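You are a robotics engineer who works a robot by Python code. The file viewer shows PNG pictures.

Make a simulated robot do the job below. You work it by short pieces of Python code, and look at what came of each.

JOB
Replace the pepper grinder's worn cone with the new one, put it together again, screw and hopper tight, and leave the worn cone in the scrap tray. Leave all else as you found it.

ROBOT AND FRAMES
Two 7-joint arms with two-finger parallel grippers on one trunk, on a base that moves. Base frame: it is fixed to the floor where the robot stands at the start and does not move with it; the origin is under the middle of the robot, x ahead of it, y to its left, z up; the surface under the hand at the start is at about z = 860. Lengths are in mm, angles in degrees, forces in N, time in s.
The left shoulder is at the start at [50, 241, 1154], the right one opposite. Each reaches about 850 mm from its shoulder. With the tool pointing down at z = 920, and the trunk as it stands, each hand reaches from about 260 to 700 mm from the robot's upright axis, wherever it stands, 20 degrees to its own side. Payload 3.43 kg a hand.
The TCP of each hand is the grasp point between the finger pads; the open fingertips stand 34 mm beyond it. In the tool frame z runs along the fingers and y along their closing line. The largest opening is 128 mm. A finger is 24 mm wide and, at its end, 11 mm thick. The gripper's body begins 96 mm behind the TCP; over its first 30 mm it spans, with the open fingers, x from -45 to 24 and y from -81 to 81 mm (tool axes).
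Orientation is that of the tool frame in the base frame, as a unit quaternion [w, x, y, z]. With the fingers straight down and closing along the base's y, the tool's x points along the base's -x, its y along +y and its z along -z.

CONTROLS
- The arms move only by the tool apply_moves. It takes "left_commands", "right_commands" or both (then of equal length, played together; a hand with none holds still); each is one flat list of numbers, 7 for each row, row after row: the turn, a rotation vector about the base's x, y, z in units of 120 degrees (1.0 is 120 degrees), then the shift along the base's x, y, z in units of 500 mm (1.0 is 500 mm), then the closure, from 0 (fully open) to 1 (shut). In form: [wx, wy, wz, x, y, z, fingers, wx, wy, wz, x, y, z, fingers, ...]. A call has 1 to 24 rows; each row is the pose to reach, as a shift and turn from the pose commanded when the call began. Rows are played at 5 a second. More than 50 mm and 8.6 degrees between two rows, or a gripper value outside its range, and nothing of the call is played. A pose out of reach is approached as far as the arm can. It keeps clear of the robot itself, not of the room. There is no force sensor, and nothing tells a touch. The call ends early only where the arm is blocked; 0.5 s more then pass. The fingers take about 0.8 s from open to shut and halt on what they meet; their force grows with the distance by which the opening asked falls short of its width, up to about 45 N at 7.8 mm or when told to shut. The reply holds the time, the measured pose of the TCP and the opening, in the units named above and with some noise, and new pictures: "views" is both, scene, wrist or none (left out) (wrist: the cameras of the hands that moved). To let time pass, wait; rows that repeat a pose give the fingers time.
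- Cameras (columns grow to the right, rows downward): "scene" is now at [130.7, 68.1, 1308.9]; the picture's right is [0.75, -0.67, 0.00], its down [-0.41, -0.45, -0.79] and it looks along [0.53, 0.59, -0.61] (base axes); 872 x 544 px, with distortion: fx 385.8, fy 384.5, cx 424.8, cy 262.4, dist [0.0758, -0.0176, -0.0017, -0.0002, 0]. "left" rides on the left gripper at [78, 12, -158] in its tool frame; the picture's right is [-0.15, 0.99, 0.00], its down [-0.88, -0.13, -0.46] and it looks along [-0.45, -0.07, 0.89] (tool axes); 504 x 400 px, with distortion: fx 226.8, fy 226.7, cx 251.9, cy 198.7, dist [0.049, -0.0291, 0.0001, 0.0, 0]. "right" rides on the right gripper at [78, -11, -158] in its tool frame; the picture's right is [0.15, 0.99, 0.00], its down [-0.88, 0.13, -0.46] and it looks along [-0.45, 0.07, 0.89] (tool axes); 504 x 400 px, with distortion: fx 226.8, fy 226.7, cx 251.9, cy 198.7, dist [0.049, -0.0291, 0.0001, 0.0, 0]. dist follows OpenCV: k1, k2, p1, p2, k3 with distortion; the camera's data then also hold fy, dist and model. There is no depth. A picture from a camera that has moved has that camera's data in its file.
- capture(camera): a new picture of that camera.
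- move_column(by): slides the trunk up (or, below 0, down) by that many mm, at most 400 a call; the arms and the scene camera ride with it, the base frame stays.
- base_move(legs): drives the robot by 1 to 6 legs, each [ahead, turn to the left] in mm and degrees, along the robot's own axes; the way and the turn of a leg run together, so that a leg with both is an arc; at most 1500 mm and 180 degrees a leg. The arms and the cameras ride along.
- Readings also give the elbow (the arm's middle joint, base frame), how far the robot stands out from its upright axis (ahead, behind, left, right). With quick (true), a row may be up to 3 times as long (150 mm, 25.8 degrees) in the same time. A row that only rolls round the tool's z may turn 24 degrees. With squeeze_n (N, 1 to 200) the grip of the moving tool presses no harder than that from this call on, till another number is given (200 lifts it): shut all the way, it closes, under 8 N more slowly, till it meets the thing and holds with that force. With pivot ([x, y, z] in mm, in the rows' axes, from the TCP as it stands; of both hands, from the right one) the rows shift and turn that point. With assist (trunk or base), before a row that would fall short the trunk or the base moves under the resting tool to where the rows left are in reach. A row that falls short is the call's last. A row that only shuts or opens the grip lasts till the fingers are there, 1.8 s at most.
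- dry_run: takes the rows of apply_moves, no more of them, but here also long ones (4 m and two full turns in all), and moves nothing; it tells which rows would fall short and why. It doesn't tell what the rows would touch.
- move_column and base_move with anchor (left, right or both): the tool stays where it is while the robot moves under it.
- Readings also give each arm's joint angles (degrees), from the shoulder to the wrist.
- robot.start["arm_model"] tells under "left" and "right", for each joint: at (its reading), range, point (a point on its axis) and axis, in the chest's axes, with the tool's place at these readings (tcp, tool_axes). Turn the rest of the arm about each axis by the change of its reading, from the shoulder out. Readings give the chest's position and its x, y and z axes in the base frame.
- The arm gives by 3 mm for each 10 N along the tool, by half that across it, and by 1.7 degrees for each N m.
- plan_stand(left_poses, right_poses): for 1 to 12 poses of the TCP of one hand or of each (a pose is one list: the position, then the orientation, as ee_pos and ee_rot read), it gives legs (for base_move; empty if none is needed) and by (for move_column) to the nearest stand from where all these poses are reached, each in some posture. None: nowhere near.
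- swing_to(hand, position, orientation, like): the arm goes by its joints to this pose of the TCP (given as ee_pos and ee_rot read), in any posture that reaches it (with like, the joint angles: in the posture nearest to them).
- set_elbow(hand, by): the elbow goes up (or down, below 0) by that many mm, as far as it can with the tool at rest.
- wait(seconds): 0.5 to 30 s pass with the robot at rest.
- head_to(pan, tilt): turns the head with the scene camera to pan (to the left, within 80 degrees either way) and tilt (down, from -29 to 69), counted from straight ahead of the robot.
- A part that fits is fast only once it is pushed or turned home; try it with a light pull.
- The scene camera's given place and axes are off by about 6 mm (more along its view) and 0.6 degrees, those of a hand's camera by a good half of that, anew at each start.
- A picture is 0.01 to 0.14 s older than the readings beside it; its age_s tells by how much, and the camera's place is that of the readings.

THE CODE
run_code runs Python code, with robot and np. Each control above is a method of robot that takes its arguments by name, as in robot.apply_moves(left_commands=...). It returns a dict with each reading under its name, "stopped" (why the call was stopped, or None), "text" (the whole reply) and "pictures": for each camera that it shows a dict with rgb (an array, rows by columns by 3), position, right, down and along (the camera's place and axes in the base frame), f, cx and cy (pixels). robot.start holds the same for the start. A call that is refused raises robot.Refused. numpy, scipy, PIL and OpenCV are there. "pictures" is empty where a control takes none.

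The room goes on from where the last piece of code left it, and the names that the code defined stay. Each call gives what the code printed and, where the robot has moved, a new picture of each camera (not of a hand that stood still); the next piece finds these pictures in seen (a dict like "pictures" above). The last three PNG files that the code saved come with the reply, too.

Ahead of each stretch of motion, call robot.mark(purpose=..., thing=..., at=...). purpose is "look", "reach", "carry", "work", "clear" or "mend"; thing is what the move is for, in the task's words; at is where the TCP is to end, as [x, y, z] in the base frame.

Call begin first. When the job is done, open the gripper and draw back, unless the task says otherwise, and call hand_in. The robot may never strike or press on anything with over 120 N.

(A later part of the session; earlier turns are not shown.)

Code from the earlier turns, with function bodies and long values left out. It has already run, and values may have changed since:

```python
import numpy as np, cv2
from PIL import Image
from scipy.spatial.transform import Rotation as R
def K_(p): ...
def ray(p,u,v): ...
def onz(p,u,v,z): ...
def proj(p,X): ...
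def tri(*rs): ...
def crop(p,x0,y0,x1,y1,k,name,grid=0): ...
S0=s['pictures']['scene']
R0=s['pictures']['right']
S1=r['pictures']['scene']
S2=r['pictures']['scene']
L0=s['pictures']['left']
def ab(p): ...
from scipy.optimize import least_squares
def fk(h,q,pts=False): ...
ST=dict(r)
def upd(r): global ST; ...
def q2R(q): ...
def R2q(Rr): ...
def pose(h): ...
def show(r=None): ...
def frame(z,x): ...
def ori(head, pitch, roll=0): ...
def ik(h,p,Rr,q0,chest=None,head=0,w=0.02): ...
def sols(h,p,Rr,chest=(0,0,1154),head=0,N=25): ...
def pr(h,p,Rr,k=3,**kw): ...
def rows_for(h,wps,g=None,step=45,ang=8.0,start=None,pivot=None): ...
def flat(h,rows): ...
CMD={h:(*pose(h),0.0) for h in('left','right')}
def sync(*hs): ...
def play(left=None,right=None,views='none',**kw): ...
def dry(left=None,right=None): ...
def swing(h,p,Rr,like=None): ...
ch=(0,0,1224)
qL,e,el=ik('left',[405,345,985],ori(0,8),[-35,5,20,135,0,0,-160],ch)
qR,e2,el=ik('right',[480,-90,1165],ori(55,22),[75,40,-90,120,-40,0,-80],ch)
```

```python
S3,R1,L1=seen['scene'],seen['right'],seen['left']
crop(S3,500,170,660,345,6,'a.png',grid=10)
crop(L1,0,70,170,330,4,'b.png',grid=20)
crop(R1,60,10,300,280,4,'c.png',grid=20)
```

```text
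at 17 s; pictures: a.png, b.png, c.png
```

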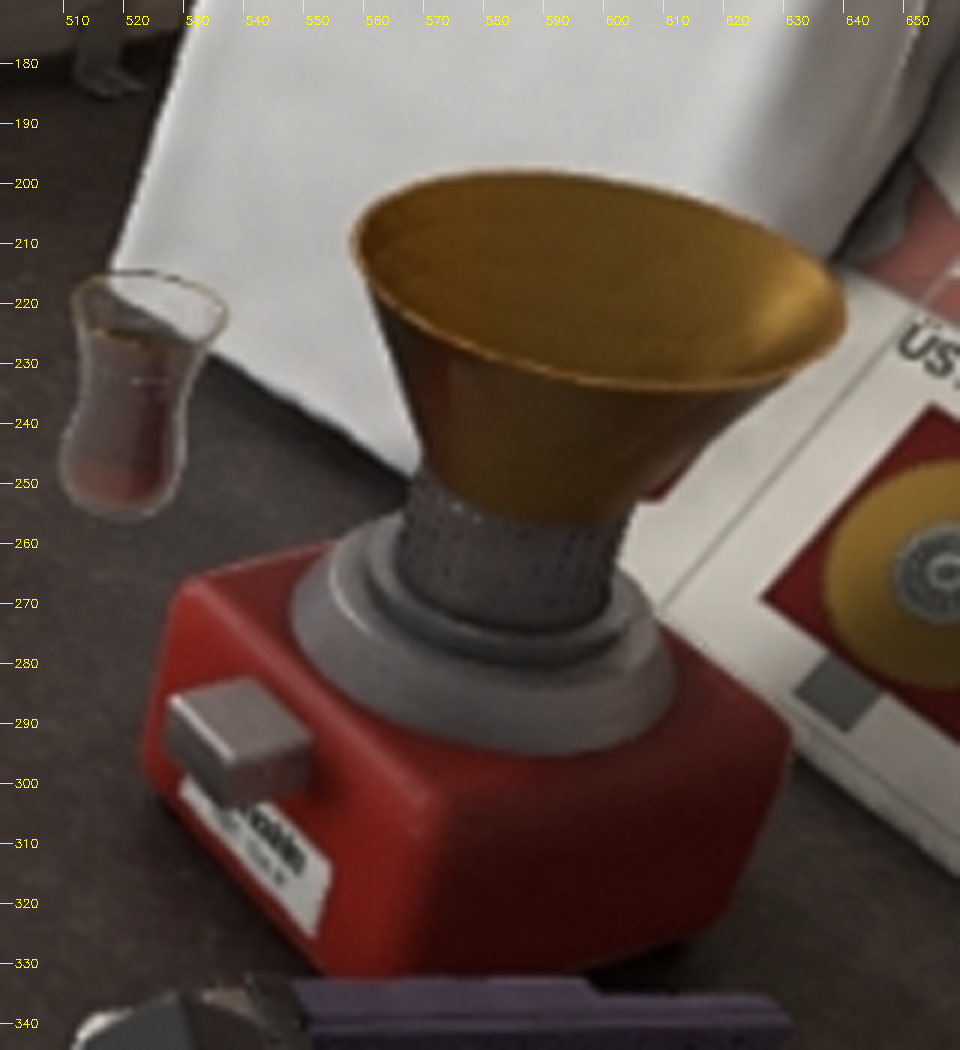

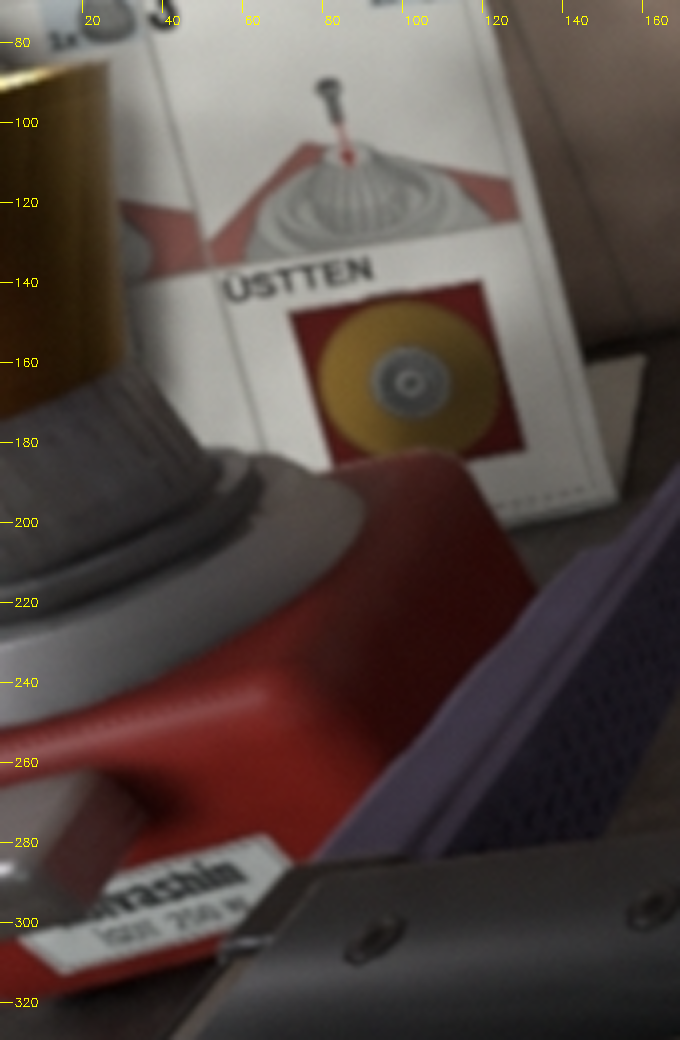

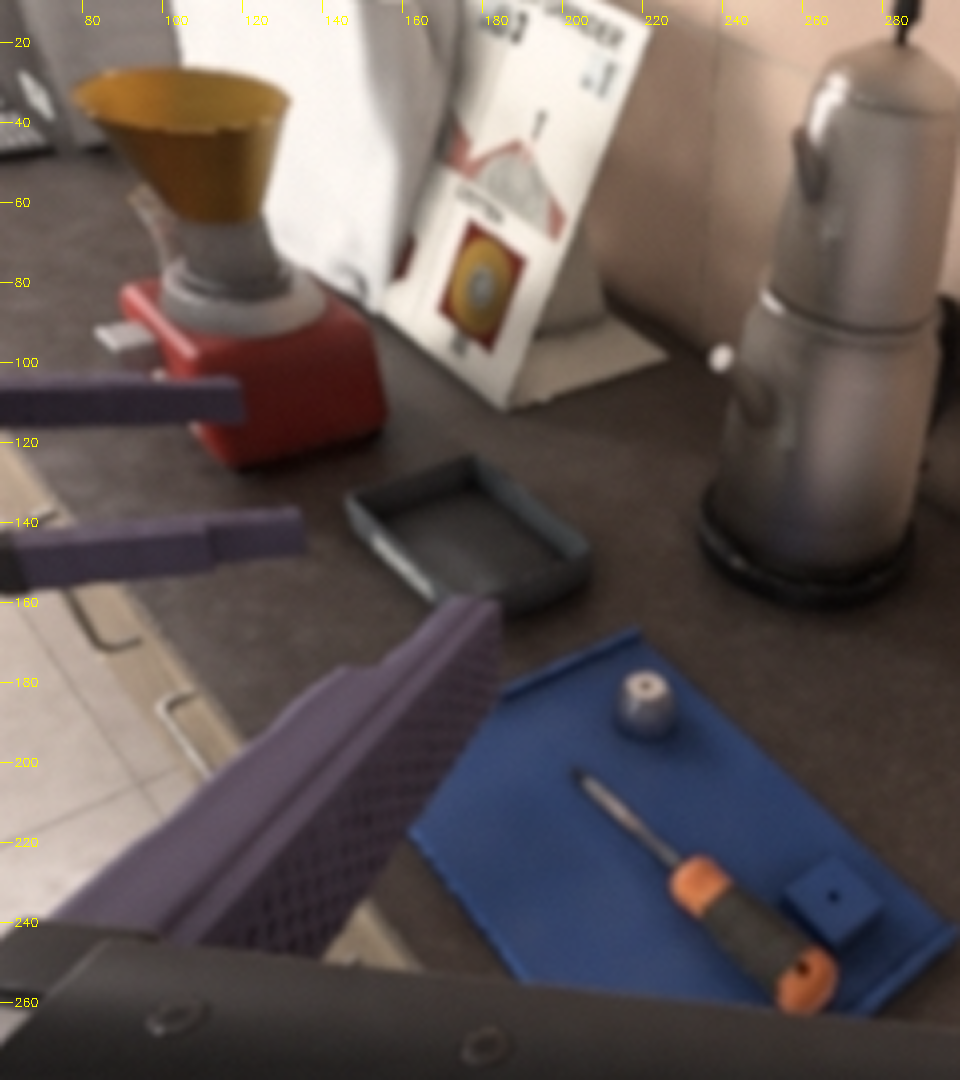

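```python
def T(*obs):
    X,e=tri(*[ray(p,u,v) for p,u,v in obs]);return X,np.round(e,1)
def cp(x0,y0,k,pts): return [(x0+(x+.5)/k-.5,y0+(y+.5)/k-.5) for x,y in pts]
print('cone',T((S0,610.3,328.3),(R0,321,255),(R1,220.8,181),(S2,791,226),(L1,366,163)))
print('hole',T((S0,762.3,408.7),(R0,214,250),(S1,421,241),(R1,267.8,233.8),(L1,461,146)))
print('tip',T((S0,598.3,371.7),(R0,313,214),(R1,203.3,202),(L1,398,194),(S2,744,268)))
print('butt hole',T((S0,794.7,448.7),(R1,259.8,252),(R0,193,229)))
print('card',T((S0,449,226.5),(S3,664,319),(R1,185.8,111.5),(L1,153.5,194.5),(S1,77,237)))
print('cardtop',T((S0,499.5,80),(S3,801,178),(R1,222,15),(L1,112,38)))
print('teapot knob',T((S0,668,53),(R1,286,8)))
def fitc(obs,x0):
    def f(x):
        o=[]
        for p,pts in obs:
            th=np.linspace(0,2*np.pi,720);C=proj(p,np.c_[x[0]+x[3]*np.cos(th),x[1]+x[3]*np.sin(th),x[2]+0*th])
            for q in pts:
                d=np.linalg.norm(C-q,axis=1);i=d.argmin();tn=C[(i+1)%719]-C[i-1 if i else 718];tn/=np.linalg.norm(tn)
                o.append(tn[0]*(q[1]-C[i][1])-tn[1]*(q[0]-C[i][0]))
        return np.array(o)
    o=least_squares(f,x0,diff_step=1e-4);return o.x,np.round(o.fun,1)
print('rim',fitc([(S0,cp(300,115,6,[(131,162),(200,97),(370,70),(530,93),(594,148),(520,212),(350,238),(200,213)])),
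 (S3,cp(500,170,6,[(354,240),(420,183),(530,170),(720,210),(846,310),(780,372),(660,387),(480,350)])),
 (R1,cp(60,10,4,[(74,98),(170,69),(290,100),(190,130)]))],[470,610,1080,62]))
print('collar',fitc([(S0,cp(300,115,6,[(227,570),(290,632),(400,652),(520,628),(587,555)])),
 (S3,cp(500,170,6,[(291,615),(370,708),(540,755),(640,735),(677,680)])),
 (R1,cp(60,10,4,[(162,300),(235,336),(324,300)])),(L1,cp(0,70,4,[(0,724),(150,673),(300,590),(366,515)]))],[470,610,955,54]))
print('neck top',fitc([(S0,cp(300,115,6,[(295,392),(390,416),(480,395)])),
 (S3,cp(500,170,6,[(425,470),(500,515),(600,522)])),
 (R1,cp(60,10,4,[(185,212),(220,224),(258,215)])),(L1,cp(0,70,4,[(0,425),(70,398),(128,370)]))],[470,610,1015,30]))
print('neck bot',fitc([(S0,cp(300,115,6,[(303,505),(400,533),(498,495)])),
 (S3,cp(500,170,6,[(402,570),(470,620),(540,630),(608,603)])),
 (L1,cp(0,70,4,[(0,585),(110,540),(215,475)]))],[470,610,985,30]))
print('body near top',T((S0,*cp(300,115,6,[(408,722)])[0]),(S3,*cp(500,170,6,[(428,808)])[0]),(R1,*cp(60,10,4,[(195,352)])[0]),(L1,*cp(0,70,4,[(270,690)])[0])))
print('body left top',T((S0,*cp(300,115,6,[(120,592)])[0]),(S3,*cp(500,170,6,[(182,588)])[0]),(R1,*cp(60,10,4,[(124,292)])[0])))
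print('body right top',T((S0,*cp(300,115,6,[(690,555)])[0]),(S3,*cp(500,170,6,[(788,730)])[0]),(R1,*cp(60,10,4,[(368,322)])[0]),(L1,*cp(0,70,4,[(450,455)])[0])))
print('spout tip R top',T((S0,*cp(300,115,6,[(212,735)])[0]),(S3,*cp(500,170,6,[(228,758)])[0]),(L1,*cp(0,70,4,[(22,868)])[0])))
print('spout root R top',T((S0,*cp(300,115,6,[(283,690)])[0]),(S3,*cp(500,170,6,[(310,735)])[0]),(L1,*cp(0,70,4,[(100,772)])[0])))
```

```text
cone (array([589.16, 174.92, 893.17]), array([6.5, 4. , 4.6, 4.5, 5.6]))
hole (array([618.96,   2.58, 880.8 ]), array([7.6, 1.4, 4. , 4.1, 3.8]))
tip (array([530.65, 152.52, 866.77]), array([7.5, 3.4, 6.1, 7. , 5.8]))
butt hole (array([579.51, -31.24, 882.23]), array([3. , 1. , 3.5]))
card (array([652.15, 568.69, 853.09]), array([3.5, 7.8, 3.2, 6.2, 6.1]))
cardtop (array([ 798.36,  591.16, 1119.65]), array([4. , 4.9, 3.4, 5.9]))
teapot knob (array([ 806.17,  310.25, 1199.17]), array([1.2, 1.2]))
rim (array([ 476.39,  616.57, 1074.24,   63.18]), array([ 0.5,  2.2,  1.8,  1.1,  0.1, -1. , -1.5, -2.4,  0.7, -1. , -1.2, -2.2, -1.2,  1.1,  2. ,  1.7, -1.5, -1.6,  1.1,  0.7]))
collar (array([477.94, 613.38, 944.43,  56.78]), array([ 1.8, -2.3, -2.5, -2.8, -2.2,  2.4,  1.3,  0.3, -1.2, -3.7, -1.7, -0.1, -0.2, -1.6, -0.6,  1.8,  5.4]))
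neck top (array([ 489.26,  627.97, 1005.36,   40.51]), array([-1.8, -1.3, -2.4,  1.9,  2.4,  0.6, -1.6, -0.2, -2. , -0.5,  0.5,  1.8]))
neck bot (array([484.29, 623.03, 969.16,  36.92]), array([-1. , -1.2, -3.4,  1. ,  2.1,  1.2, -2.4, -0.3, -0.4,  2.5]))
body near top (array([430.86, 550.42, 937.54]), array([2.6, 5.8, 3.8, 6. ]))
body left top (array([405.51, 675.53, 931.97]), array([4.6, 3.4, 1.4]))
body right top (array([550.7 , 563.13, 939.71]), array([5.2, 6.5, 4.2, 7.7]))
spout tip R top (array([391.44, 595.8 , 924.48]), array([4.6, 5. , 6. ]))
spout root R top (array([415.87, 593.46, 930.42]), array([5.3, 4.9, 7.5]))
at 17 s; pictures: none, as the robot has not moved
```

```python
robot.mark(purpose="reach",thing="pepper grinder (drive to the stand in front of it)",at=[420,450,1100])
r=upd(robot.base_move(legs=[[70,24],[0,78],[310,0],[0,-90]]));sync();show()
print(r['text'][-300:])
r=upd(robot.head_to(pan=12,tilt=40))
```

```text
t 27.1 stopped None
left [333.7, 737.4, 984.7] z [ 0.97  0.19 -0.14] x [0.14 0.03 0.99] w 128.0 q [-43.1, 23.9, 16.6, 136.8, 2.9, -15.0, -153.9] elb [-192.8, 664.0, 1008.0]
right [492.6, 324.6, 1165.0] z [ 0.38  0.85 -0.37] x [0.15 0.34 0.93] w 127.9 q [85.1, 66.8, -78.4, 127.1, -97.1, 29.2, 10.6] elb [291.0, -151.6, 1218.1]
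base [2.9, 318.0, 11.3] out [562.0, 280.0, 435.0, 582.0] chest [4.4, 319.9, 1225.1] [-396.0, 5.0]
[291.0, -151.6, 1218.1]
trunk travel left (down, up): [-396.0, 5.0]
robot x, y, heading: [2.9, 318.0, 11.3]
stands out: [562.0, 280.0, 435.0, 582.0]
chest position: [4.4, 319.9, 1225.1]
chest axes: [[0.981, 0.1941, 0.0], [-0.1941, 0.981, -0.0001], [-0.0001, 0.0001, 1.0]]
head pan, tilt: [79.9, 35.0]
at 29 s; pictures: scene, right, left
```

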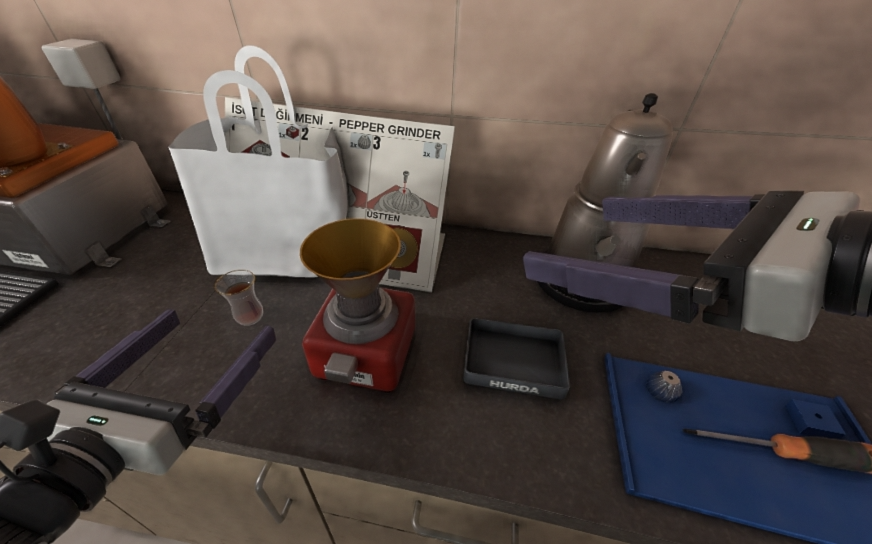

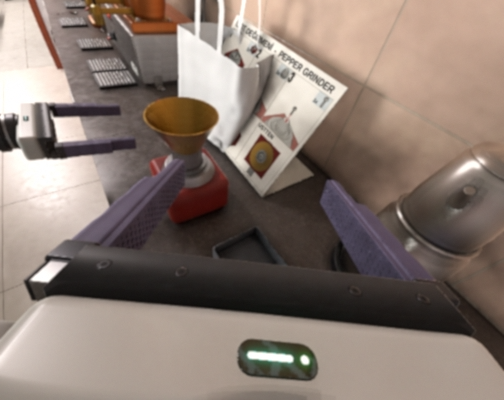

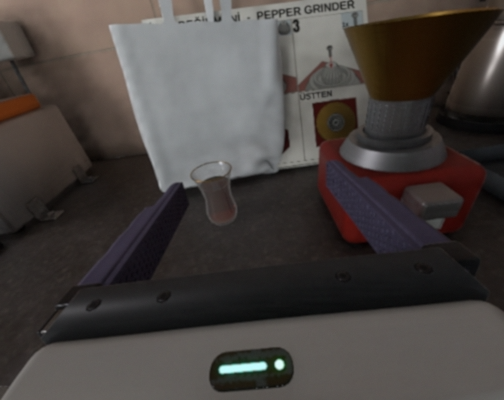

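```python
S4,R2,L2=seen['scene'],seen['right'],seen['left']
import pickle
PICS=dict(S0=S0,S1=S1,S2=S2,S3=S3,S4=S4,R0=R0,R1=R1,R2=R2,L0=L0,L1=L1,L2=L2)
crop(S4,210,85,470,400,3.5,'a.png',grid=20)
crop(R2,130,10,360,230,4.5,'b.png',grid=20)
crop(L2,260,0,504,250,4,'c.png',grid=20)
```

```text
at 29 s; pictures: a.png, b.png, c.png
```

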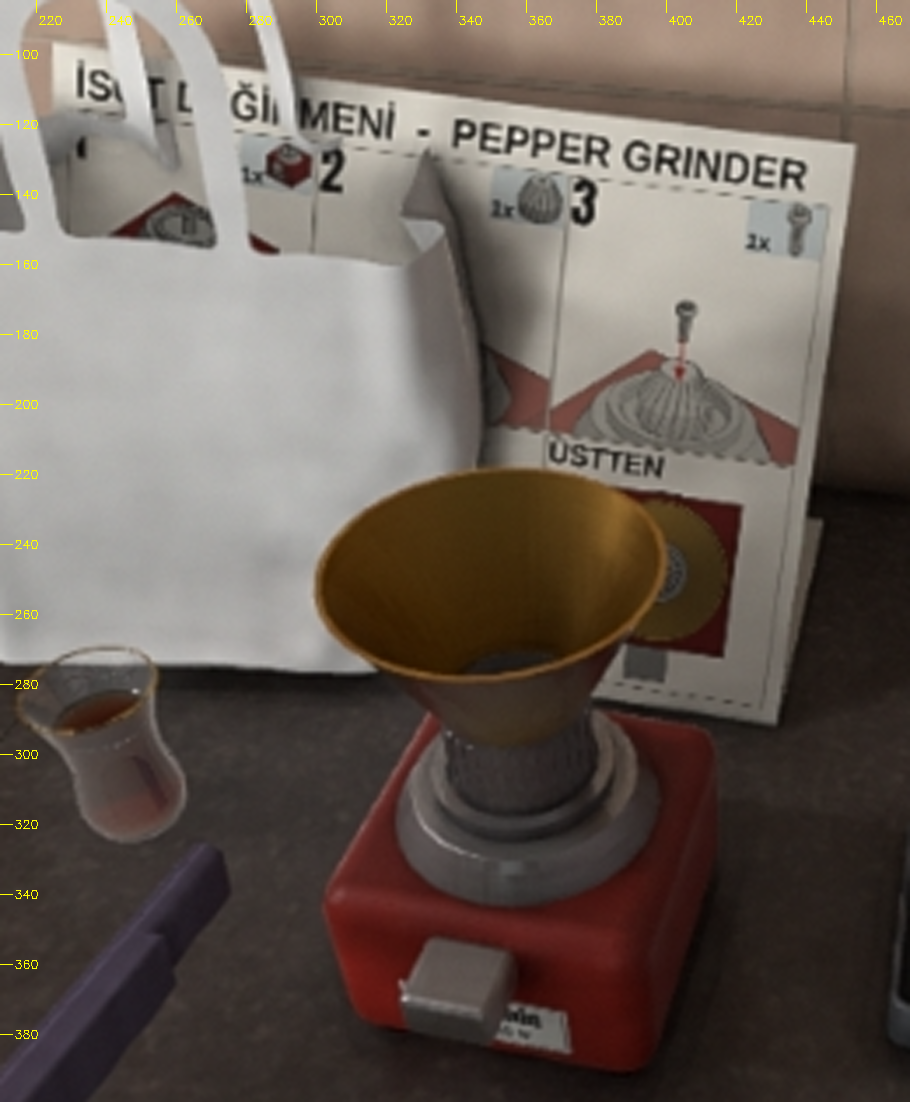

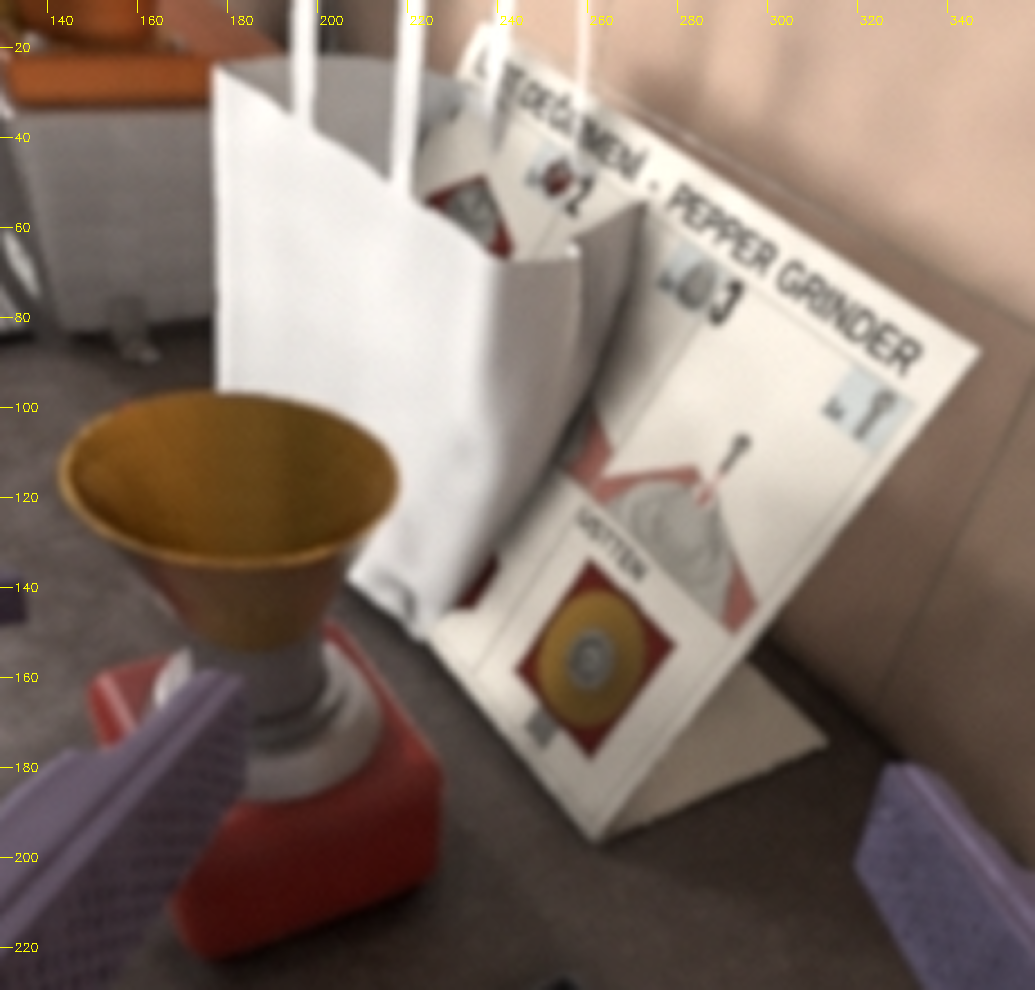

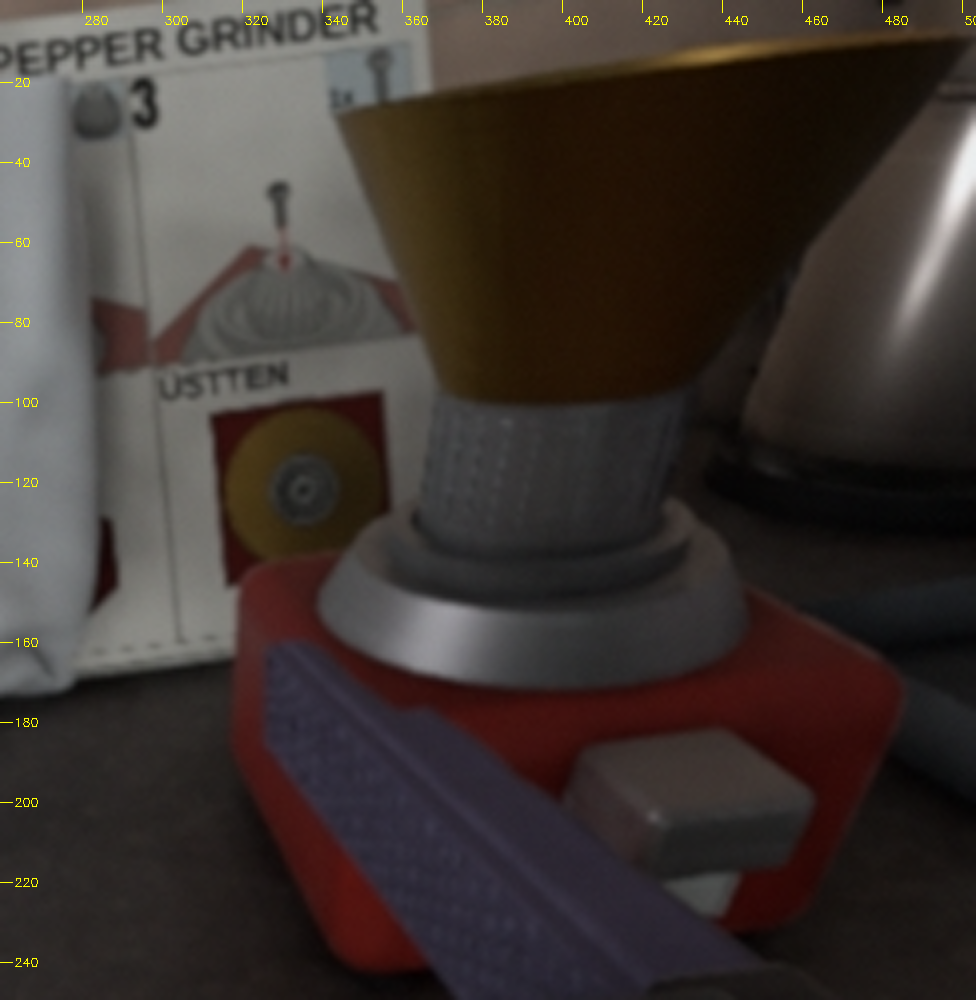

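```python
CAM={'S':np.zeros(6),'L':np.zeros(6),'R':np.zeros(6)}
def cor(p,c,d=None):
    d=CAM[c] if d is None else d
    M=np.array([p['right'],p['down'],p['along']],float).T
    U,_,Vt=np.linalg.svd(M);M=U@Vt
    M2=M@R.from_rotvec(np.radians(d[3:6])).as_matrix()
    q=dict(p);q.update(position=np.array(p['position'],float)+M@d[:3],right=M2[:,0],down=M2[:,1],along=M2[:,2]);return q
def P(n): return cor(PICS[n],n[0])
def proj(p,X):
    X=np.atleast_2d(np.array(X,float))-np.array(p['position'])
    Y=X@np.array([p['right'],p['down'],p['along']]).T
    x=Y[:,0]/Y[:,2];y=Y[:,1]/Y[:,2];k1,k2,p1,p2,k3=p['dist'];r2=x*x+y*y;f=1+k1*r2+k2*r2*r2+k3*r2**3
    return np.c_[p['f']*(x*f+2*p1*x*y+p2*(r2+2*x*x))+p['cx'],p['fy']*(y*f+p1*(r2+2*y*y)+2*p2*x*y)+p['cy']]
def rect(p,O,U,V,w,h,res=1.0):
    g=np.stack(np.meshgrid(np.arange(int(w/res))*res,np.arange(int(h/res))*res),-1)
    X=O+g[...,:1]*U+g[...,1:]*V
    uv=proj(p,X.reshape(-1,3)).reshape(*g.shape[:2],2).astype(np.float32)
    return cv2.remap(np.ascontiguousarray(p['rgb']),uv[...,0],uv[...,1],cv2.INTER_CUBIC)
TL=T((S4,225,97),(R2,238,14),(S0,342,45));TR=T((S0,499.5,80),(S3,801,178),(R1,222,15),(L1,112,38),(S4,453.5,125.7),(R2,347.5,87.5))
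BR=T((S0,449,226.5),(S3,664,319),(R1,185.8,111.5),(L1,153.5,194.5),(S1,77,237),(S4,431.5,291),(R2,262,197));print(TL,TR,BR)
U=TR[0]-TL[0];print(np.linalg.norm(U));U[2]=0;U/=np.linalg.norm(U);V=BR[0]-TR[0];print(np.linalg.norm(V));V-=U*(V@U);V/=np.linalg.norm(V)
O=TR[0]-U*280-V*20
ims=[rect(P(n),O,U,V,300,350) for n in('S4','S0','S3','S1','R1','R2','L1','L2')]
Image.fromarray(np.vstack([np.hstack(ims[:4]),np.hstack(ims[4:])])).save('a.png')
```

```text
(array([ 708.01, 1013.12, 1139.14]), array([1.9, 3.4, 5.2])) (array([ 801.36,  592.02, 1119.55]), array([4.7, 6.2, 2.5, 5.3, 0.9, 5.2])) (array([653.89, 569.02, 851.87]), array([4.5, 8.3, 2.2, 5.5, 6.4, 1.5, 6.2]))
431.7733398223361
306.4826925231459
at 29 s; pictures: a.png
```

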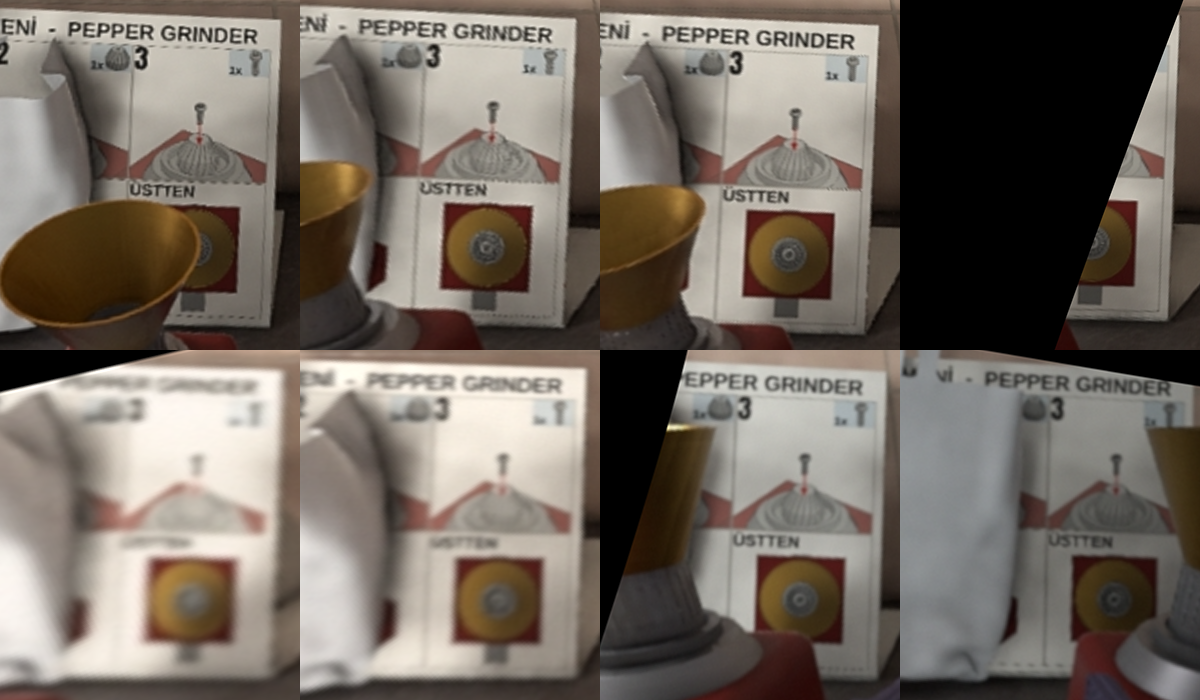

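```python
OBS=[]
def gray(a,sg=0):
    g=cv2.cvtColor(a,cv2.COLOR_RGB2GRAY).astype(np.float32)
    return cv2.GaussianBlur(g,(0,0),sg) if sg else g
def subpk(m):
    y,x=np.unravel_index(m.argmax(),m.shape)
    if 0<x<m.shape[1]-1 and 0<y<m.shape[0]-1:
        dx=(m[y,x-1]-m[y,x+1])/(2*(m[y,x-1]-2*m[y,x]+m[y,x+1]));dy=(m[y-1,x]-m[y+1,x])/(2*(m[y-1,x]-2*m[y,x]+m[y+1,x]))
        return x+dx,y+dy,m.max()
    return x,y,-1
names=('S4','S0','S3','S1','R1','R2','L1','L2')
RI={n:gray(rect(P(n),O,U,V,300,350),1.5) for n in names}
ref=RI['S0']
feat=dict(grinder=((218,33,32,11),'S4 S0 S3 R1 R2 L1 L2'),pepper=((135,30,30,11),'S4 S0 S3 R2 L1 L2'),three=((122,57,22,13),'S4 S0 S3 R1 R2 L1'),screw=((193,113,14,15),'S4 S0 S3 R1 R2 L1 L2'),
  ustten=((155,187,30,13),'S4 S0 S3 R2 L1 L2'),top=((188,246,48,46),'S0 S3 R1 R2'),topc=((188,246,20,20),'S0 S3 L1 L2'),icon=((243,62,20,14),'S4 S0 S3 R2 L1'))
for f,((x,y,w,h),vs) in feat.items():
    for n in vs.split():
        m=cv2.matchTemplate(RI[n][max(0,y-h-22):y+h+23,x-w-22:x+w+23],ref[y-h:y+h+1,x-w:x+w+1],cv2.TM_CCOEFF_NORMED)
        a,b,c=subpk(m);X=x-w-22+a+w;Y=max(0,y-h-22)+b+h
        if c>.6:
            uv=proj(P(n),O+U*X+V*Y)[0];OBS.append((n,'card_'+f,*uv,.3))
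        print(f,n,round(X-x,1),round(Y-y,1),round(c,2),end=' | ')
    print()
crop(S4,590,330,872,500,4,'a.png',grid=20)
crop(L1,340,130,504,215,6,'b.png',grid=10)
crop(R0,170,190,350,280,6,'c.png',grid=10)
```

```text
grinder S4 5.9 1.4 0.95 | grinder S0 -0.0 -0.0 1.0 | grinder S3 2.5 6.6 0.97 | grinder R1 4.5 2.8 0.86 | grinder R2 9.4 1.1 0.94 | grinder L1 10.8 2.2 0.97 | grinder L2 -22 2 -1 | 
pepper S4 7.5 2.0 0.96 | pepper S0 -0.0 -0.0 1.0 | pepper S3 2.8 6.9 0.99 | pepper R2 9.0 2.7 0.92 | pepper L1 11.0 2.2 0.98 | pepper L2 22 3 -1 | 
three S4 8.0 2.1 0.99 | three S0 0.0 0.0 1.0 | three S3 2.8 7.0 0.99 | three R1 2.9 4.1 0.88 | three R2 8.9 3.2 0.96 | three L1 11.3 2.0 0.99 | 
screw S4 7.1 1.5 0.99 | screw S0 0.0 -0.0 1.0 | screw S3 2.4 6.9 0.99 | screw R1 4.5 3.3 0.92 | screw R2 10.4 2.4 0.96 | screw L1 12.0 1.9 0.99 | screw L2 22 2 -1 | 
ustten S4 8.6 1.2 0.86 | ustten S0 -0.0 -0.0 1.0 | ustten S3 2.4 7.1 0.98 | ustten R2 10.4 3.3 0.89 | ustten L1 12.6 1.8 0.97 | ustten L2 18.3 1.8 0.74 | 
top S0 0.0 -0.0 1.0 | top S3 2.4 7.1 0.99 | top R1 5.3 3.2 0.91 | top R2 11.9 3.0 0.95 | 
topc S0 0.0 0.0 1.0 | topc S3 2.4 7.1 0.98 | topc L1 13.6 2.0 0.98 | topc L2 22 8 -1 | 
icon S4 5.8 1.6 0.98 | icon S0 0.0 0.0 1.0 | icon S3 2.3 6.9 0.99 | icon R2 10.0 1.2 0.98 | icon L1 11.1 2.4 0.98 |
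at 29 s; pictures: a.png, b.png, c.png
```

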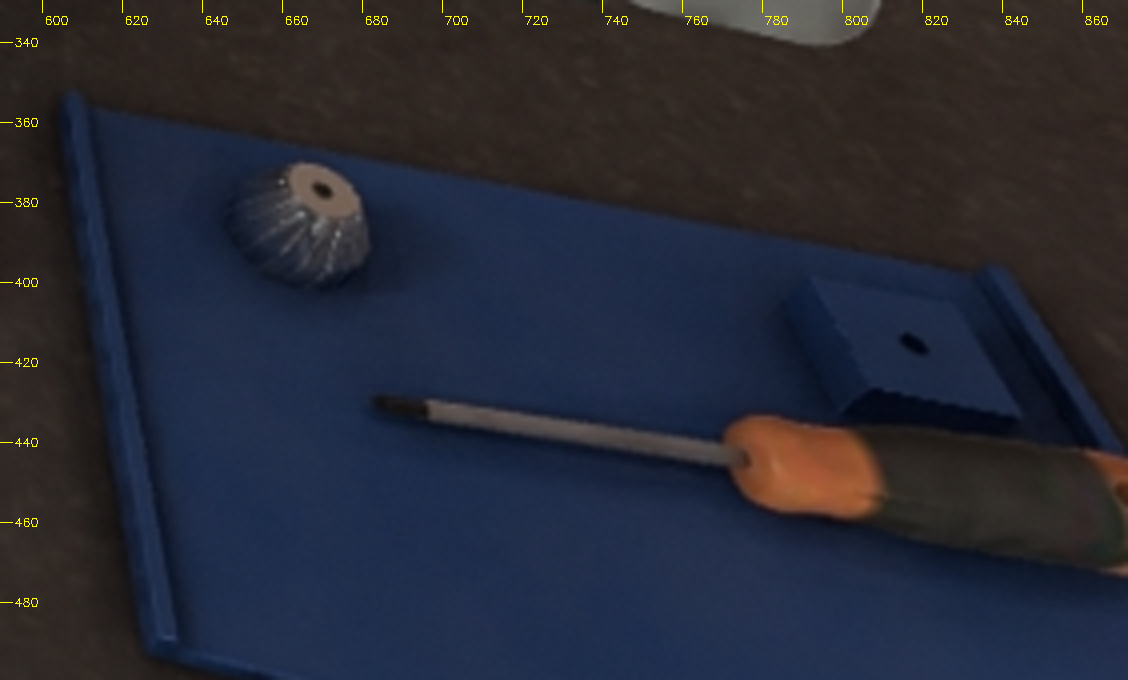

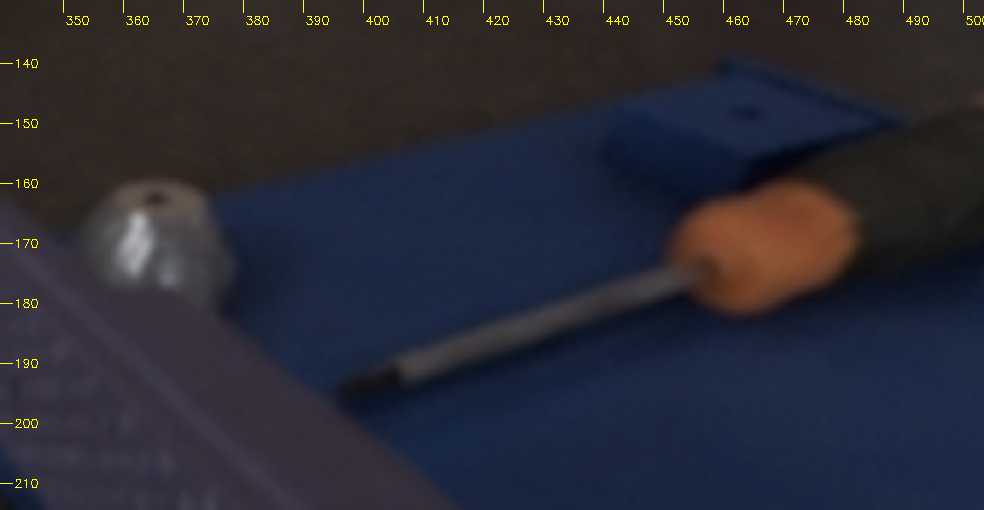

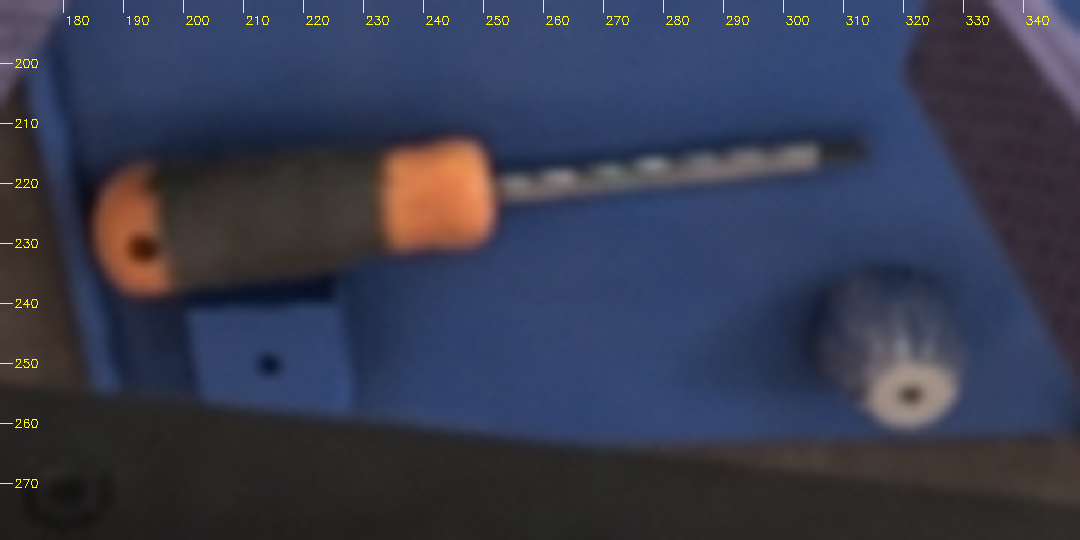

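```python
for f in ('grinder','pepper','screw','ustten','topc'):
    (x,y,w,h),_=feat[f];n='L2'
    m=cv2.matchTemplate(RI[n][max(0,y-h-22):y+h+23,x-w:x+w+45],ref[y-h:y+h+1,x-w:x+w+1],cv2.TM_CCOEFF_NORMED)
    a,b,c=subpk(m);X=x+a;Y=max(0,y-h-22)+b+h;print(f,X-x,Y-y,c)
    OBS[:]=[o for o in OBS if not(o[0]==n and o[1]=='card_'+f)]
    if c>.85: OBS.append((n,'card_'+f,*proj(P(n),O+U*X+V*Y)[0],.3))
def blob(n,u,v,r=2.5,sign=-1):
    g=gray(PICS[n]['rgb']);k=8
    for it in range(3):
        a=cv2.getRectSubPix(g,(int(2*r+5),int(2*r+5)),(float(u),float(v)));N=a.shape[0]
        a=cv2.resize(a,None,fx=k,fy=k,interpolation=cv2.INTER_CUBIC)*sign
        yy,xx=(np.mgrid[:N*k,:N*k]+.5)/k-N/2;d=np.hypot(xx,yy)
        bg=np.median(a[(d>r-.3)&(d<r+.5)]);w=np.clip(a-bg-.35*(a[d<r].max()-bg),0,None)*(d<r)
        u+=(w*xx).sum()/w.sum();v+=(w*yy).sum()/w.sum()
    return u,v
for nm,l in dict(cone=[('S0',610.3,328.3),('R0',321,255.2),('R1',220.8,181),('S2',791,226),('L1',365.2,162.6),('S4',670,377)],
   hole=[('S0',762.3,408.7),('R0',214.2,250.2),('S1',421,241),('R1',267.8,233.8),('L1',464,148.3),('S4',818,415.4)]).items():
    for n,u,v in l:
        a=blob(n,u,v,3.5 if n[0]=='S' else 2.5);print(nm,n,np.round(a,2));OBS.append((n,nm,*a,.25))
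for n,u,v in [('S0',449,226.5),('S3',664,319),('R1',185.8,111.5),('L1',153.5,194.5),('S1',77,237),('S4',431.5,291),('R2',262,197)]:OBS.append((n,'cardBR',u,v,.8))
for n,u,v in [('S4',696.4,431.8),('L1',406.2,191.6),('R0',305.8,215.2)]:OBS.append((n,'tipblack',u,v,.5))
STAND={n:(1 if n in('S4','R2','L2') else 0) for n in PICS}
TOOL={}
def BA(base_sig=1.0,verbose=True):
    pts=sorted({o[1] for o in OBS});pts=[p for p in pts if len({o[0] for o in OBS if o[1]==p})>1]
    X0=np.array([tri(*[ray(P(o[0]),o[2],o[3]) for o in OBS if o[1]==p])[0] for p in pts])
    by={n:[o for o in OBS if o[0]==n and o[1] in pts] for n in PICS};by={n:v for n,v in by.items() if v}
    ix={n:[pts.index(o[1]) for o in v] for n,v in by.items()};uv={n:np.array([o[2:5] for o in v]) for n,v in by.items()}
    sig=np.r_[4,4,7,.45,.45,.45,[2.5,2.5,4,.3,.3,.3]*2,base_sig,base_sig,base_sig*.05]
    def f(x):
        X=x[21:].reshape(-1,3);res=[]
        for n in by:
            c='SLR'.index(n[0]);p=cor(PICS[n],n[0],x[6*c:6*c+6]);Y=X[ix[n]]
            if STAND.get(n,1)==0: Y=R.from_euler('z',x[20],degrees=True).apply(Y)+np.r_[x[18:20],0]
            res.append(((proj(p,Y)-uv[n][:,:2])/uv[n][:,2:]).ravel())
        return np.r_[np.concatenate(res),x[:21]/sig]
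    o=least_squares(f,np.r_[CAM['S'],CAM['L'],CAM['R'],0,0,0,X0.ravel()],loss='soft_l1',f_scale=2)
    C=np.sqrt(np.diag(np.linalg.inv(o.jac.T@o.jac)))
    for i,c in enumerate('SLR'): CAM[c]=o.x[6*i:6*i+6];print(c,CAM[c],'+-',C[6*i:6*i+6])
    print('base',o.x[18:21],C[18:21]);k=0
    for n in by:
        e=o.fun[k:k+2*len(by[n])].reshape(-1,2)*uv[n][:,2:];k+=e.size
        if verbose: print(n,'rms',np.sqrt((e**2).mean()).round(2),[(b[1],np.round(ee,1).tolist()) for b,ee in zip(by[n],e) if np.abs(ee).max()>.8])
    return {p:o.x[21+3*i:24+3*i] for i,p in enumerate(pts)}
PT=BA(5);print(PT)
```

```text
grinder 0 4 -1
pepper 23.086944967508316 2.9284615516662598 0.9661108
screw 23.629712402820587 2.4766974449157715 0.9619257
ustten 26.97974313236773 1.9039795845746994 0.9157997
topc 27.66814598441124 2.2125083059072495 0.9336382
cone S0 [610.79 328.28]
cone R0 [321.36 255.36]
cone R1 [220.93 180.7 ]
cone S2 [790.8  226.64]
cone L1 [365.5  162.67]
cone S4 [670.19 377.16]
hole S0 [762.29 408.86]
hole R0 [214.4 250.3]
hole S1 [420.45 241.82]
hole R1 [267.93 233.74]
hole L1 [464.21 148.43]
hole S4 [817.9  415.52]
S [ 6.65 -6.32 -4.39 -0.54  0.12 -0.34] +- [1.04 0.84 0.8  0.07 0.09 0.05]
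L [-4.08 -1.63 -1.44  0.53  0.17  0.15] +- [1.45 1.43 1.1  0.17 0.11 0.07]
R [-1.63 -0.32 -1.89  0.12 -0.19  0.14] +- [1.31 1.09 1.5  0.11 0.15 0.1 ]
base [-0.75  1.06 -0.02] [0.54 1.2  0.06]
S0 rms 0.17 []
S1 rms 0.14 []
S2 rms 0.29 []
S3 rms 0.15 []
S4 rms 0.11 []
R0 rms 0.16 []
R1 rms 0.23 [('cardBR', [0.0, 0.8])]
R2 rms 0.07 []
L1 rms 0.2 []
L2 rms 0.19 []
{'cardBR': array([648.32, 558.23, 861.05]), 'card_grinder': array([ 773.06,  633.66, 1112.77]), 'card_icon': array([ 765.17,  606.7 , 1087.85]), 'card_pepper': array([ 753.9 ,  710.42, 1115.3 ]), 'card_screw': array([ 728.51,  646.5 , 1044.71]), 'card_three': array([ 738.14,  719.28, 1092.34]), 'card_top': array([665.24, 635.66, 931.67]), 'card_topc': array([664.31, 634.5 , 932.21]), 'card_ustten': array([684.36, 672.43, 982.49]), 'cone': array([589.59, 171.16, 899.69]), 'hole': array([616.46,  -2.13, 886.14]), 'tipblack': array([532.91, 135.94, 876.43])}
at 29 s; pictures: none, as the robot has not moved
```

```python
print('rim',fitc([(P('S0'),cp(300,115,6,[(131,162),(200,97),(370,70),(530,93),(594,148),(520,212),(350,238),(200,213)])),
 (P('S3'),cp(500,170,6,[(354,240),(420,183),(530,170),(720,210),(846,310),(780,372),(660,387),(480,350)])),
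 (P('S4'),cp(210,85,3.5,[(317,590),(380,503),(510,467),(620,492),(665,555),(600,643),(460,677),(350,650)])),
 (P('R2'),cp(130,10,4.5,[(61,470),(130,407),(220,391),(350,425),(398,482),(340,550),(240,565),(110,530)])),
 (P('L2'),cp(260,0,4,[(340,117),(500,92),(700,58),(900,38)])),
 (P('R1'),cp(60,10,4,[(74,98),(170,69),(290,100),(190,130)]))],[470,610,1080,62]))
print('collar',fitc([(P('S0'),cp(300,115,6,[(227,570),(290,632),(400,652),(520,628),(587,555)])),
 (P('S3'),cp(500,170,6,[(291,615),(370,708),(540,755),(640,735),(677,680)])),
 (P('S4'),cp(210,85,3.5,[(396,830),(430,882),(515,906),(620,872),(660,800)])),
 (P('L2'),cp(260,0,4,[(317,605),(400,664),(560,689),(700,664),(747,620)])),
 (P('R2'),cp(130,10,4.5,[(270,801),(350,778),(384,725)])),
 (P('L1'),cp(0,70,4,[(0,724),(150,673),(300,590),(366,515)]))],[470,610,955,54]))
print('neck top',fitc([(P('S0'),cp(300,115,6,[(295,392),(390,416),(480,395)])),
 (P('S3'),cp(500,170,6,[(425,470),(500,515),(600,522)])),(P('L2'),cp(260,0,4,[(440,393),(550,405),(680,388)])),(P('R2'),cp(130,10,4.5,[(200,637),(255,653),(310,635)])),
 (P('L1'),cp(0,70,4,[(0,425),(70,398),(128,370)]))],[470,610,1015,30]))
print('neck bot',fitc([(P('S0'),cp(300,115,6,[(303,505),(400,533),(498,495)])),
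 (P('S3'),cp(500,170,6,[(402,570),(470,620),(540,630),(608,603)])),(P('L2'),cp(260,0,4,[(416,520),(470,548),(540,555),(620,543),(663,517)])),
 (P('L1'),cp(0,70,4,[(0,585),(110,540),(215,475)]))],[470,610,985,30]))
def TT(*obs): return T(*[(P(n),*cp(x0,y0,k,[(x,y)])[0]) for n,x0,y0,k,x,y in obs])
print('spout tip R top',TT(('S0',300,115,6,212,735),('S3',500,170,6,228,758),('L1',0,70,4,22,868),('L2',260,0,4,812,800),('S4',210,85,3.5,492,1005)))
print('spout tip L top',TT(('S0',300,115,6,137,697),('S3',500,170,6,172,700),('L2',260,0,4,655,815),('S4',210,85,3.5,404,990)))
print('spout root R top',TT(('S0',300,115,6,283,690),('S3',500,170,6,310,735),('L1',0,70,4,100,772),('L2',260,0,4,725,730),('S4',210,85,3.5,514,950)))
print('spout root L top',TT(('S0',300,115,6,210,657),('S3',500,170,6,245,680),('L2',260,0,4,583,745),('S4',210,85,3.5,432,938)))
print('spout tip R bot',TT(('S0',300,115,6,218,788),('S3',500,170,6,228,808),('L2',260,0,4,787,862),('S4',210,85,3.5,490,1043)))
print('body FR top',TT(('S0',300,115,6,408,722),('S3',500,170,6,428,808),('R1',60,10,4,195,352),('L1',0,70,4,270,690),('L2',260,0,4,897,680)))
print('body FL top',TT(('S0',300,115,6,120,592),('S3',500,170,6,182,588),('R1',60,10,4,124,292),('S4',210,85,3.5,335,895)))
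```

```text
rim (array([ 475.65,  602.1 , 1081.  ,   61.58]), array([ 0.8,  0.9,  0.3, -0.1,  0. , -0.1, -0.3, -0.9,  0.6,  0.5,  0.5, -0.2, -0.2, -0.9, -0.3, -0.3, -0.7, -0.4,  0.5,  0.8,  0.8, -0.6, -0.8,
        0.2,  0.6, -0.6, -0.3, -1.4, -0.5,  1.2,  0.9, -0.1,  1. ,  0.6, -0.6,  0. , -0.1, -0.7, -0.4,  0.1]))
collar (array([475.  , 600.66, 954.44,  55.01]), array([ 0.2, -0.8, -0.4, -0.2, -0.4,  0.4, -0.2, -0.3, -0.4, -0.4,  0. , -0.4, -0.4,  0.3, -0.1, -0.3, -0. ,  1. ,  0.4,  0.1,  0.4,  1. ,  0.7,
        0.2, -0.7, -0. ,  0.2]))
neck top (array([ 475.59,  600.71, 1015.3 ,   28.87]), array([ 0.2, -0.7,  0. ,  0.9, -0.7, -1.1, -0.2, -0.9,  0. , -0.2, -0.1, -0.2,  0.1,  0.4,  1.5]))
neck bot (array([473.94, 600.67, 980.18,  30.  ]), array([ 0. , -0.2,  0.2, -0.9, -0.4, -0.5,  0.3, -0.3,  0.3,  0.5, -0.2,  0.2,  1.4, -1. ,  0. ]))
spout tip R top (array([383.34, 566.77, 946.25]), array([0.7, 2.9, 1.6, 1.9, 4.5]))
spout tip L top (array([377.95, 598.68, 946.01]), array([0.2, 1.5, 1.4, 2.7]))
spout root R top (array([409.92, 571.82, 946.73]), array([1.3, 2.5, 2.6, 0.9, 2.2]))
spout root L top (array([403.77, 603.44, 946.42]), array([0.8, 1.8, 0.3, 0.8]))
spout tip R bot (array([382.48, 566.19, 928.83]), array([0.8, 1. , 1.4, 0.5]))
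body FR top (array([425.07, 532.7 , 951.56]), array([1.2, 1.5, 4.7, 1.5, 3.1]))
body FL top (array([402.44, 649.1 , 948.33]), array([0.8, 2.1, 1.2, 3.2]))
at 29 s; pictures: none, as the robot has not moved
```

```python
H0=11.3
ea=np.array([np.cos(np.radians(H0)),np.sin(np.radians(H0)),0]);eb=np.array([-ea[1],ea[0],0]);ez=np.array([0,0,1.])
G=np.array([475.2,601.0,0])
def W(a,b,z): return G+a*ea+b*eb+z*ez
def AB(p): d=np.array(p)-G;return np.array([d@ea,d@eb,d[2]])
def cl(w): return 1-w/128
def neck(az,r=0,z=998,pitch=8):
    Rr=ori(H0+az-180,pitch);return W(0,0,z)-r*Rr.as_matrix()[:,2],Rr
sync()
Lh=ori(H0,12)
lrows=rows_for('left',[(W(-122,20,985),Lh,cl(75),5),(W(-120,1.5,965),Lh,cl(62),2),(W(-116,1.5,944),Lh,cl(62),2),(W(-109,1.5,942),Lh,cl(62))])
rrows=rows_for('right',[(*neck(225,100,1000),cl(92),8),(*neck(225,0),cl(92),4)])
dry(left=lrows,right=rrows)
for az in (270,280,290):
    dry(right=rows_for('right',[(*neck(225,100,1000),cl(92)),(*neck(225,0),cl(92)),(*neck(az,0),cl(92))]))
```

```text
left hand would fall short: row 5 (row 5: joint 4 at its end (1 is at the shoulder); short by 19.0 mm and 1.0 degrees; another posture of the arm reaches the last pose; with assist the robot looks for a place from which the rows are in reach)
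right hand would fall short: row 8, 9, 10, 11, 12 (row 8: the arm would meet the robot's body; short by 35.0 mm and 2.0 degrees; another posture of the arm reaches the last pose; with assist the robot looks for a place from which the rows are in reach)
right hand would fall short: row 6, 7, 8, 9 (row 6: the arm would meet the robot's body; short by 35.0 mm and 2.0 degrees; another posture of the arm reaches the last pose; with assist the robot looks for a place from which the rows are in reach)
right hand would fall short: row 6, 7, 8, 9 (row 6: the arm would meet the robot's body; short by 35.0 mm and 2.0 degrees; another posture of the arm reaches the last pose; with assist the robot looks for a place from which the rows are in reach)
right hand would fall short: row 6, 7, 8, 9 (row 6: the arm would meet the robot's body; short by 35.0 mm and 2.0 degrees; the last pose is in reach with the trunk moved by -50.0 mm; with assist the robot looks for a place from which the rows are in reach)
at 29 s; pictures: scene
```

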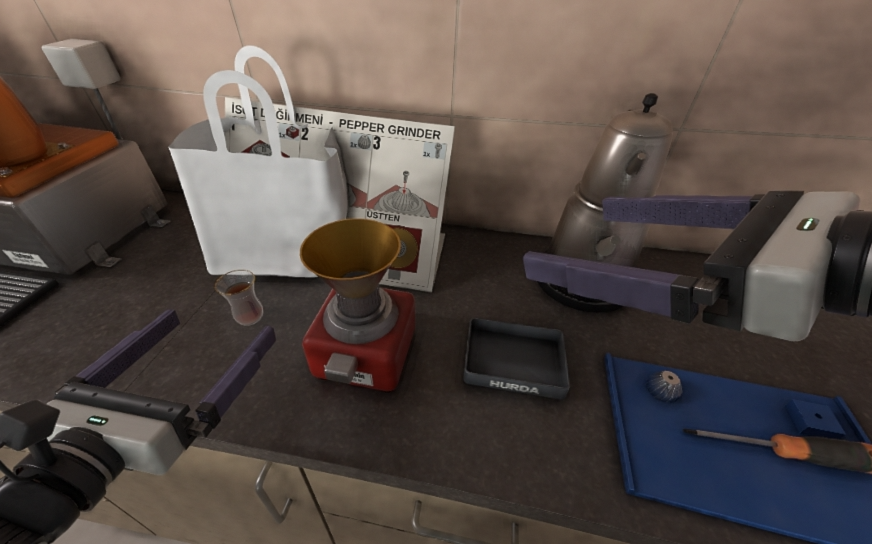

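```python
Lh=ori(H0,3)
lrows=rows_for('left',[(W(-118,25,975),Lh,cl(75),5),(W(-117,1.5,962),Lh,cl(62),2),(W(-114,1.5,940),Lh,cl(62),2),(W(-107,1.5,938),Lh,cl(62))])
dry(left=lrows)
for az,r0,pit in((225,75,8),(232,100,8),(240,100,8),(225,100,18),(250,100,8)):
    print(az,r0,pit);dry(right=rows_for('right',[(*neck(az,r0,1000,pit),cl(92),8),(*neck(az,0,998,pit),cl(92),4),(*neck(275,0,998,pit),cl(92))]))
q=ST['right_joint angles']
for p,Rr,g in rrows:
    q,e,el=ik('right',p,Rr,q,head=11.3);print(np.round(q),np.round(el))
```

```text
every row is in reach
225 75 8
right hand would fall short: row 7, 8, 9, 10, 11, 12 (row 7: the arm would meet the robot's body; short by 7.0 mm and 0.0 degrees; another posture of the arm reaches the last pose; with assist the robot looks for a place from which the rows are in reach)
232 100 8
every row is in reach
240 100 8
every row is in reach
225 100 18
right hand would fall short: row 7, 8, 9, 10, 11, 12 (row 7: joint 5 at its end (1 is at the shoulder); short by 16.0 mm and 1.0 degrees; another posture of the arm reaches the last pose; with assist the robot looks for a place from which the rows are in reach)
250 100 8
every row is in reach
[  78.   63.  -76.  130. -117.   29.   26.] [ 205. -509.  -29.]
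[  69.   58.  -72.  132. -134.   32.   38.] [ 221. -493.  -59.]
[  61.   52.  -69.  132. -148.   36.   44.] [ 234. -473.  -94.]
[  54.   45.  -68.  131. -160.   39.   48.] [ 241. -449. -130.]
[  32.   32.  -51.  130. -161.   46.   29.] [ 205. -390. -224.]
[  12.   11.  -37.  127. -161.   50.    1.] [ 130. -290. -296.]
[  -1.   -6.  -31.  123. -161.   48.  -22.] [  61. -198. -307.]
[  -8.  -14.  -30.  118. -161.   42.  -33.] [  26. -155. -298.]
[  -5.  -18.  -29.  113. -161.   41.  -35.] [  40. -138. -293.]
[  -2.  -20.  -29.  107. -161.   39.  -36.] [  56. -126. -288.]
[   2.  -20.  -29.  101. -161.   36.  -34.] [  79. -126. -287.]
[   7.  -20.  -30.   94. -161.   33.  -31.] [ 103. -126. -284.]
at 29 s; pictures: scene
```

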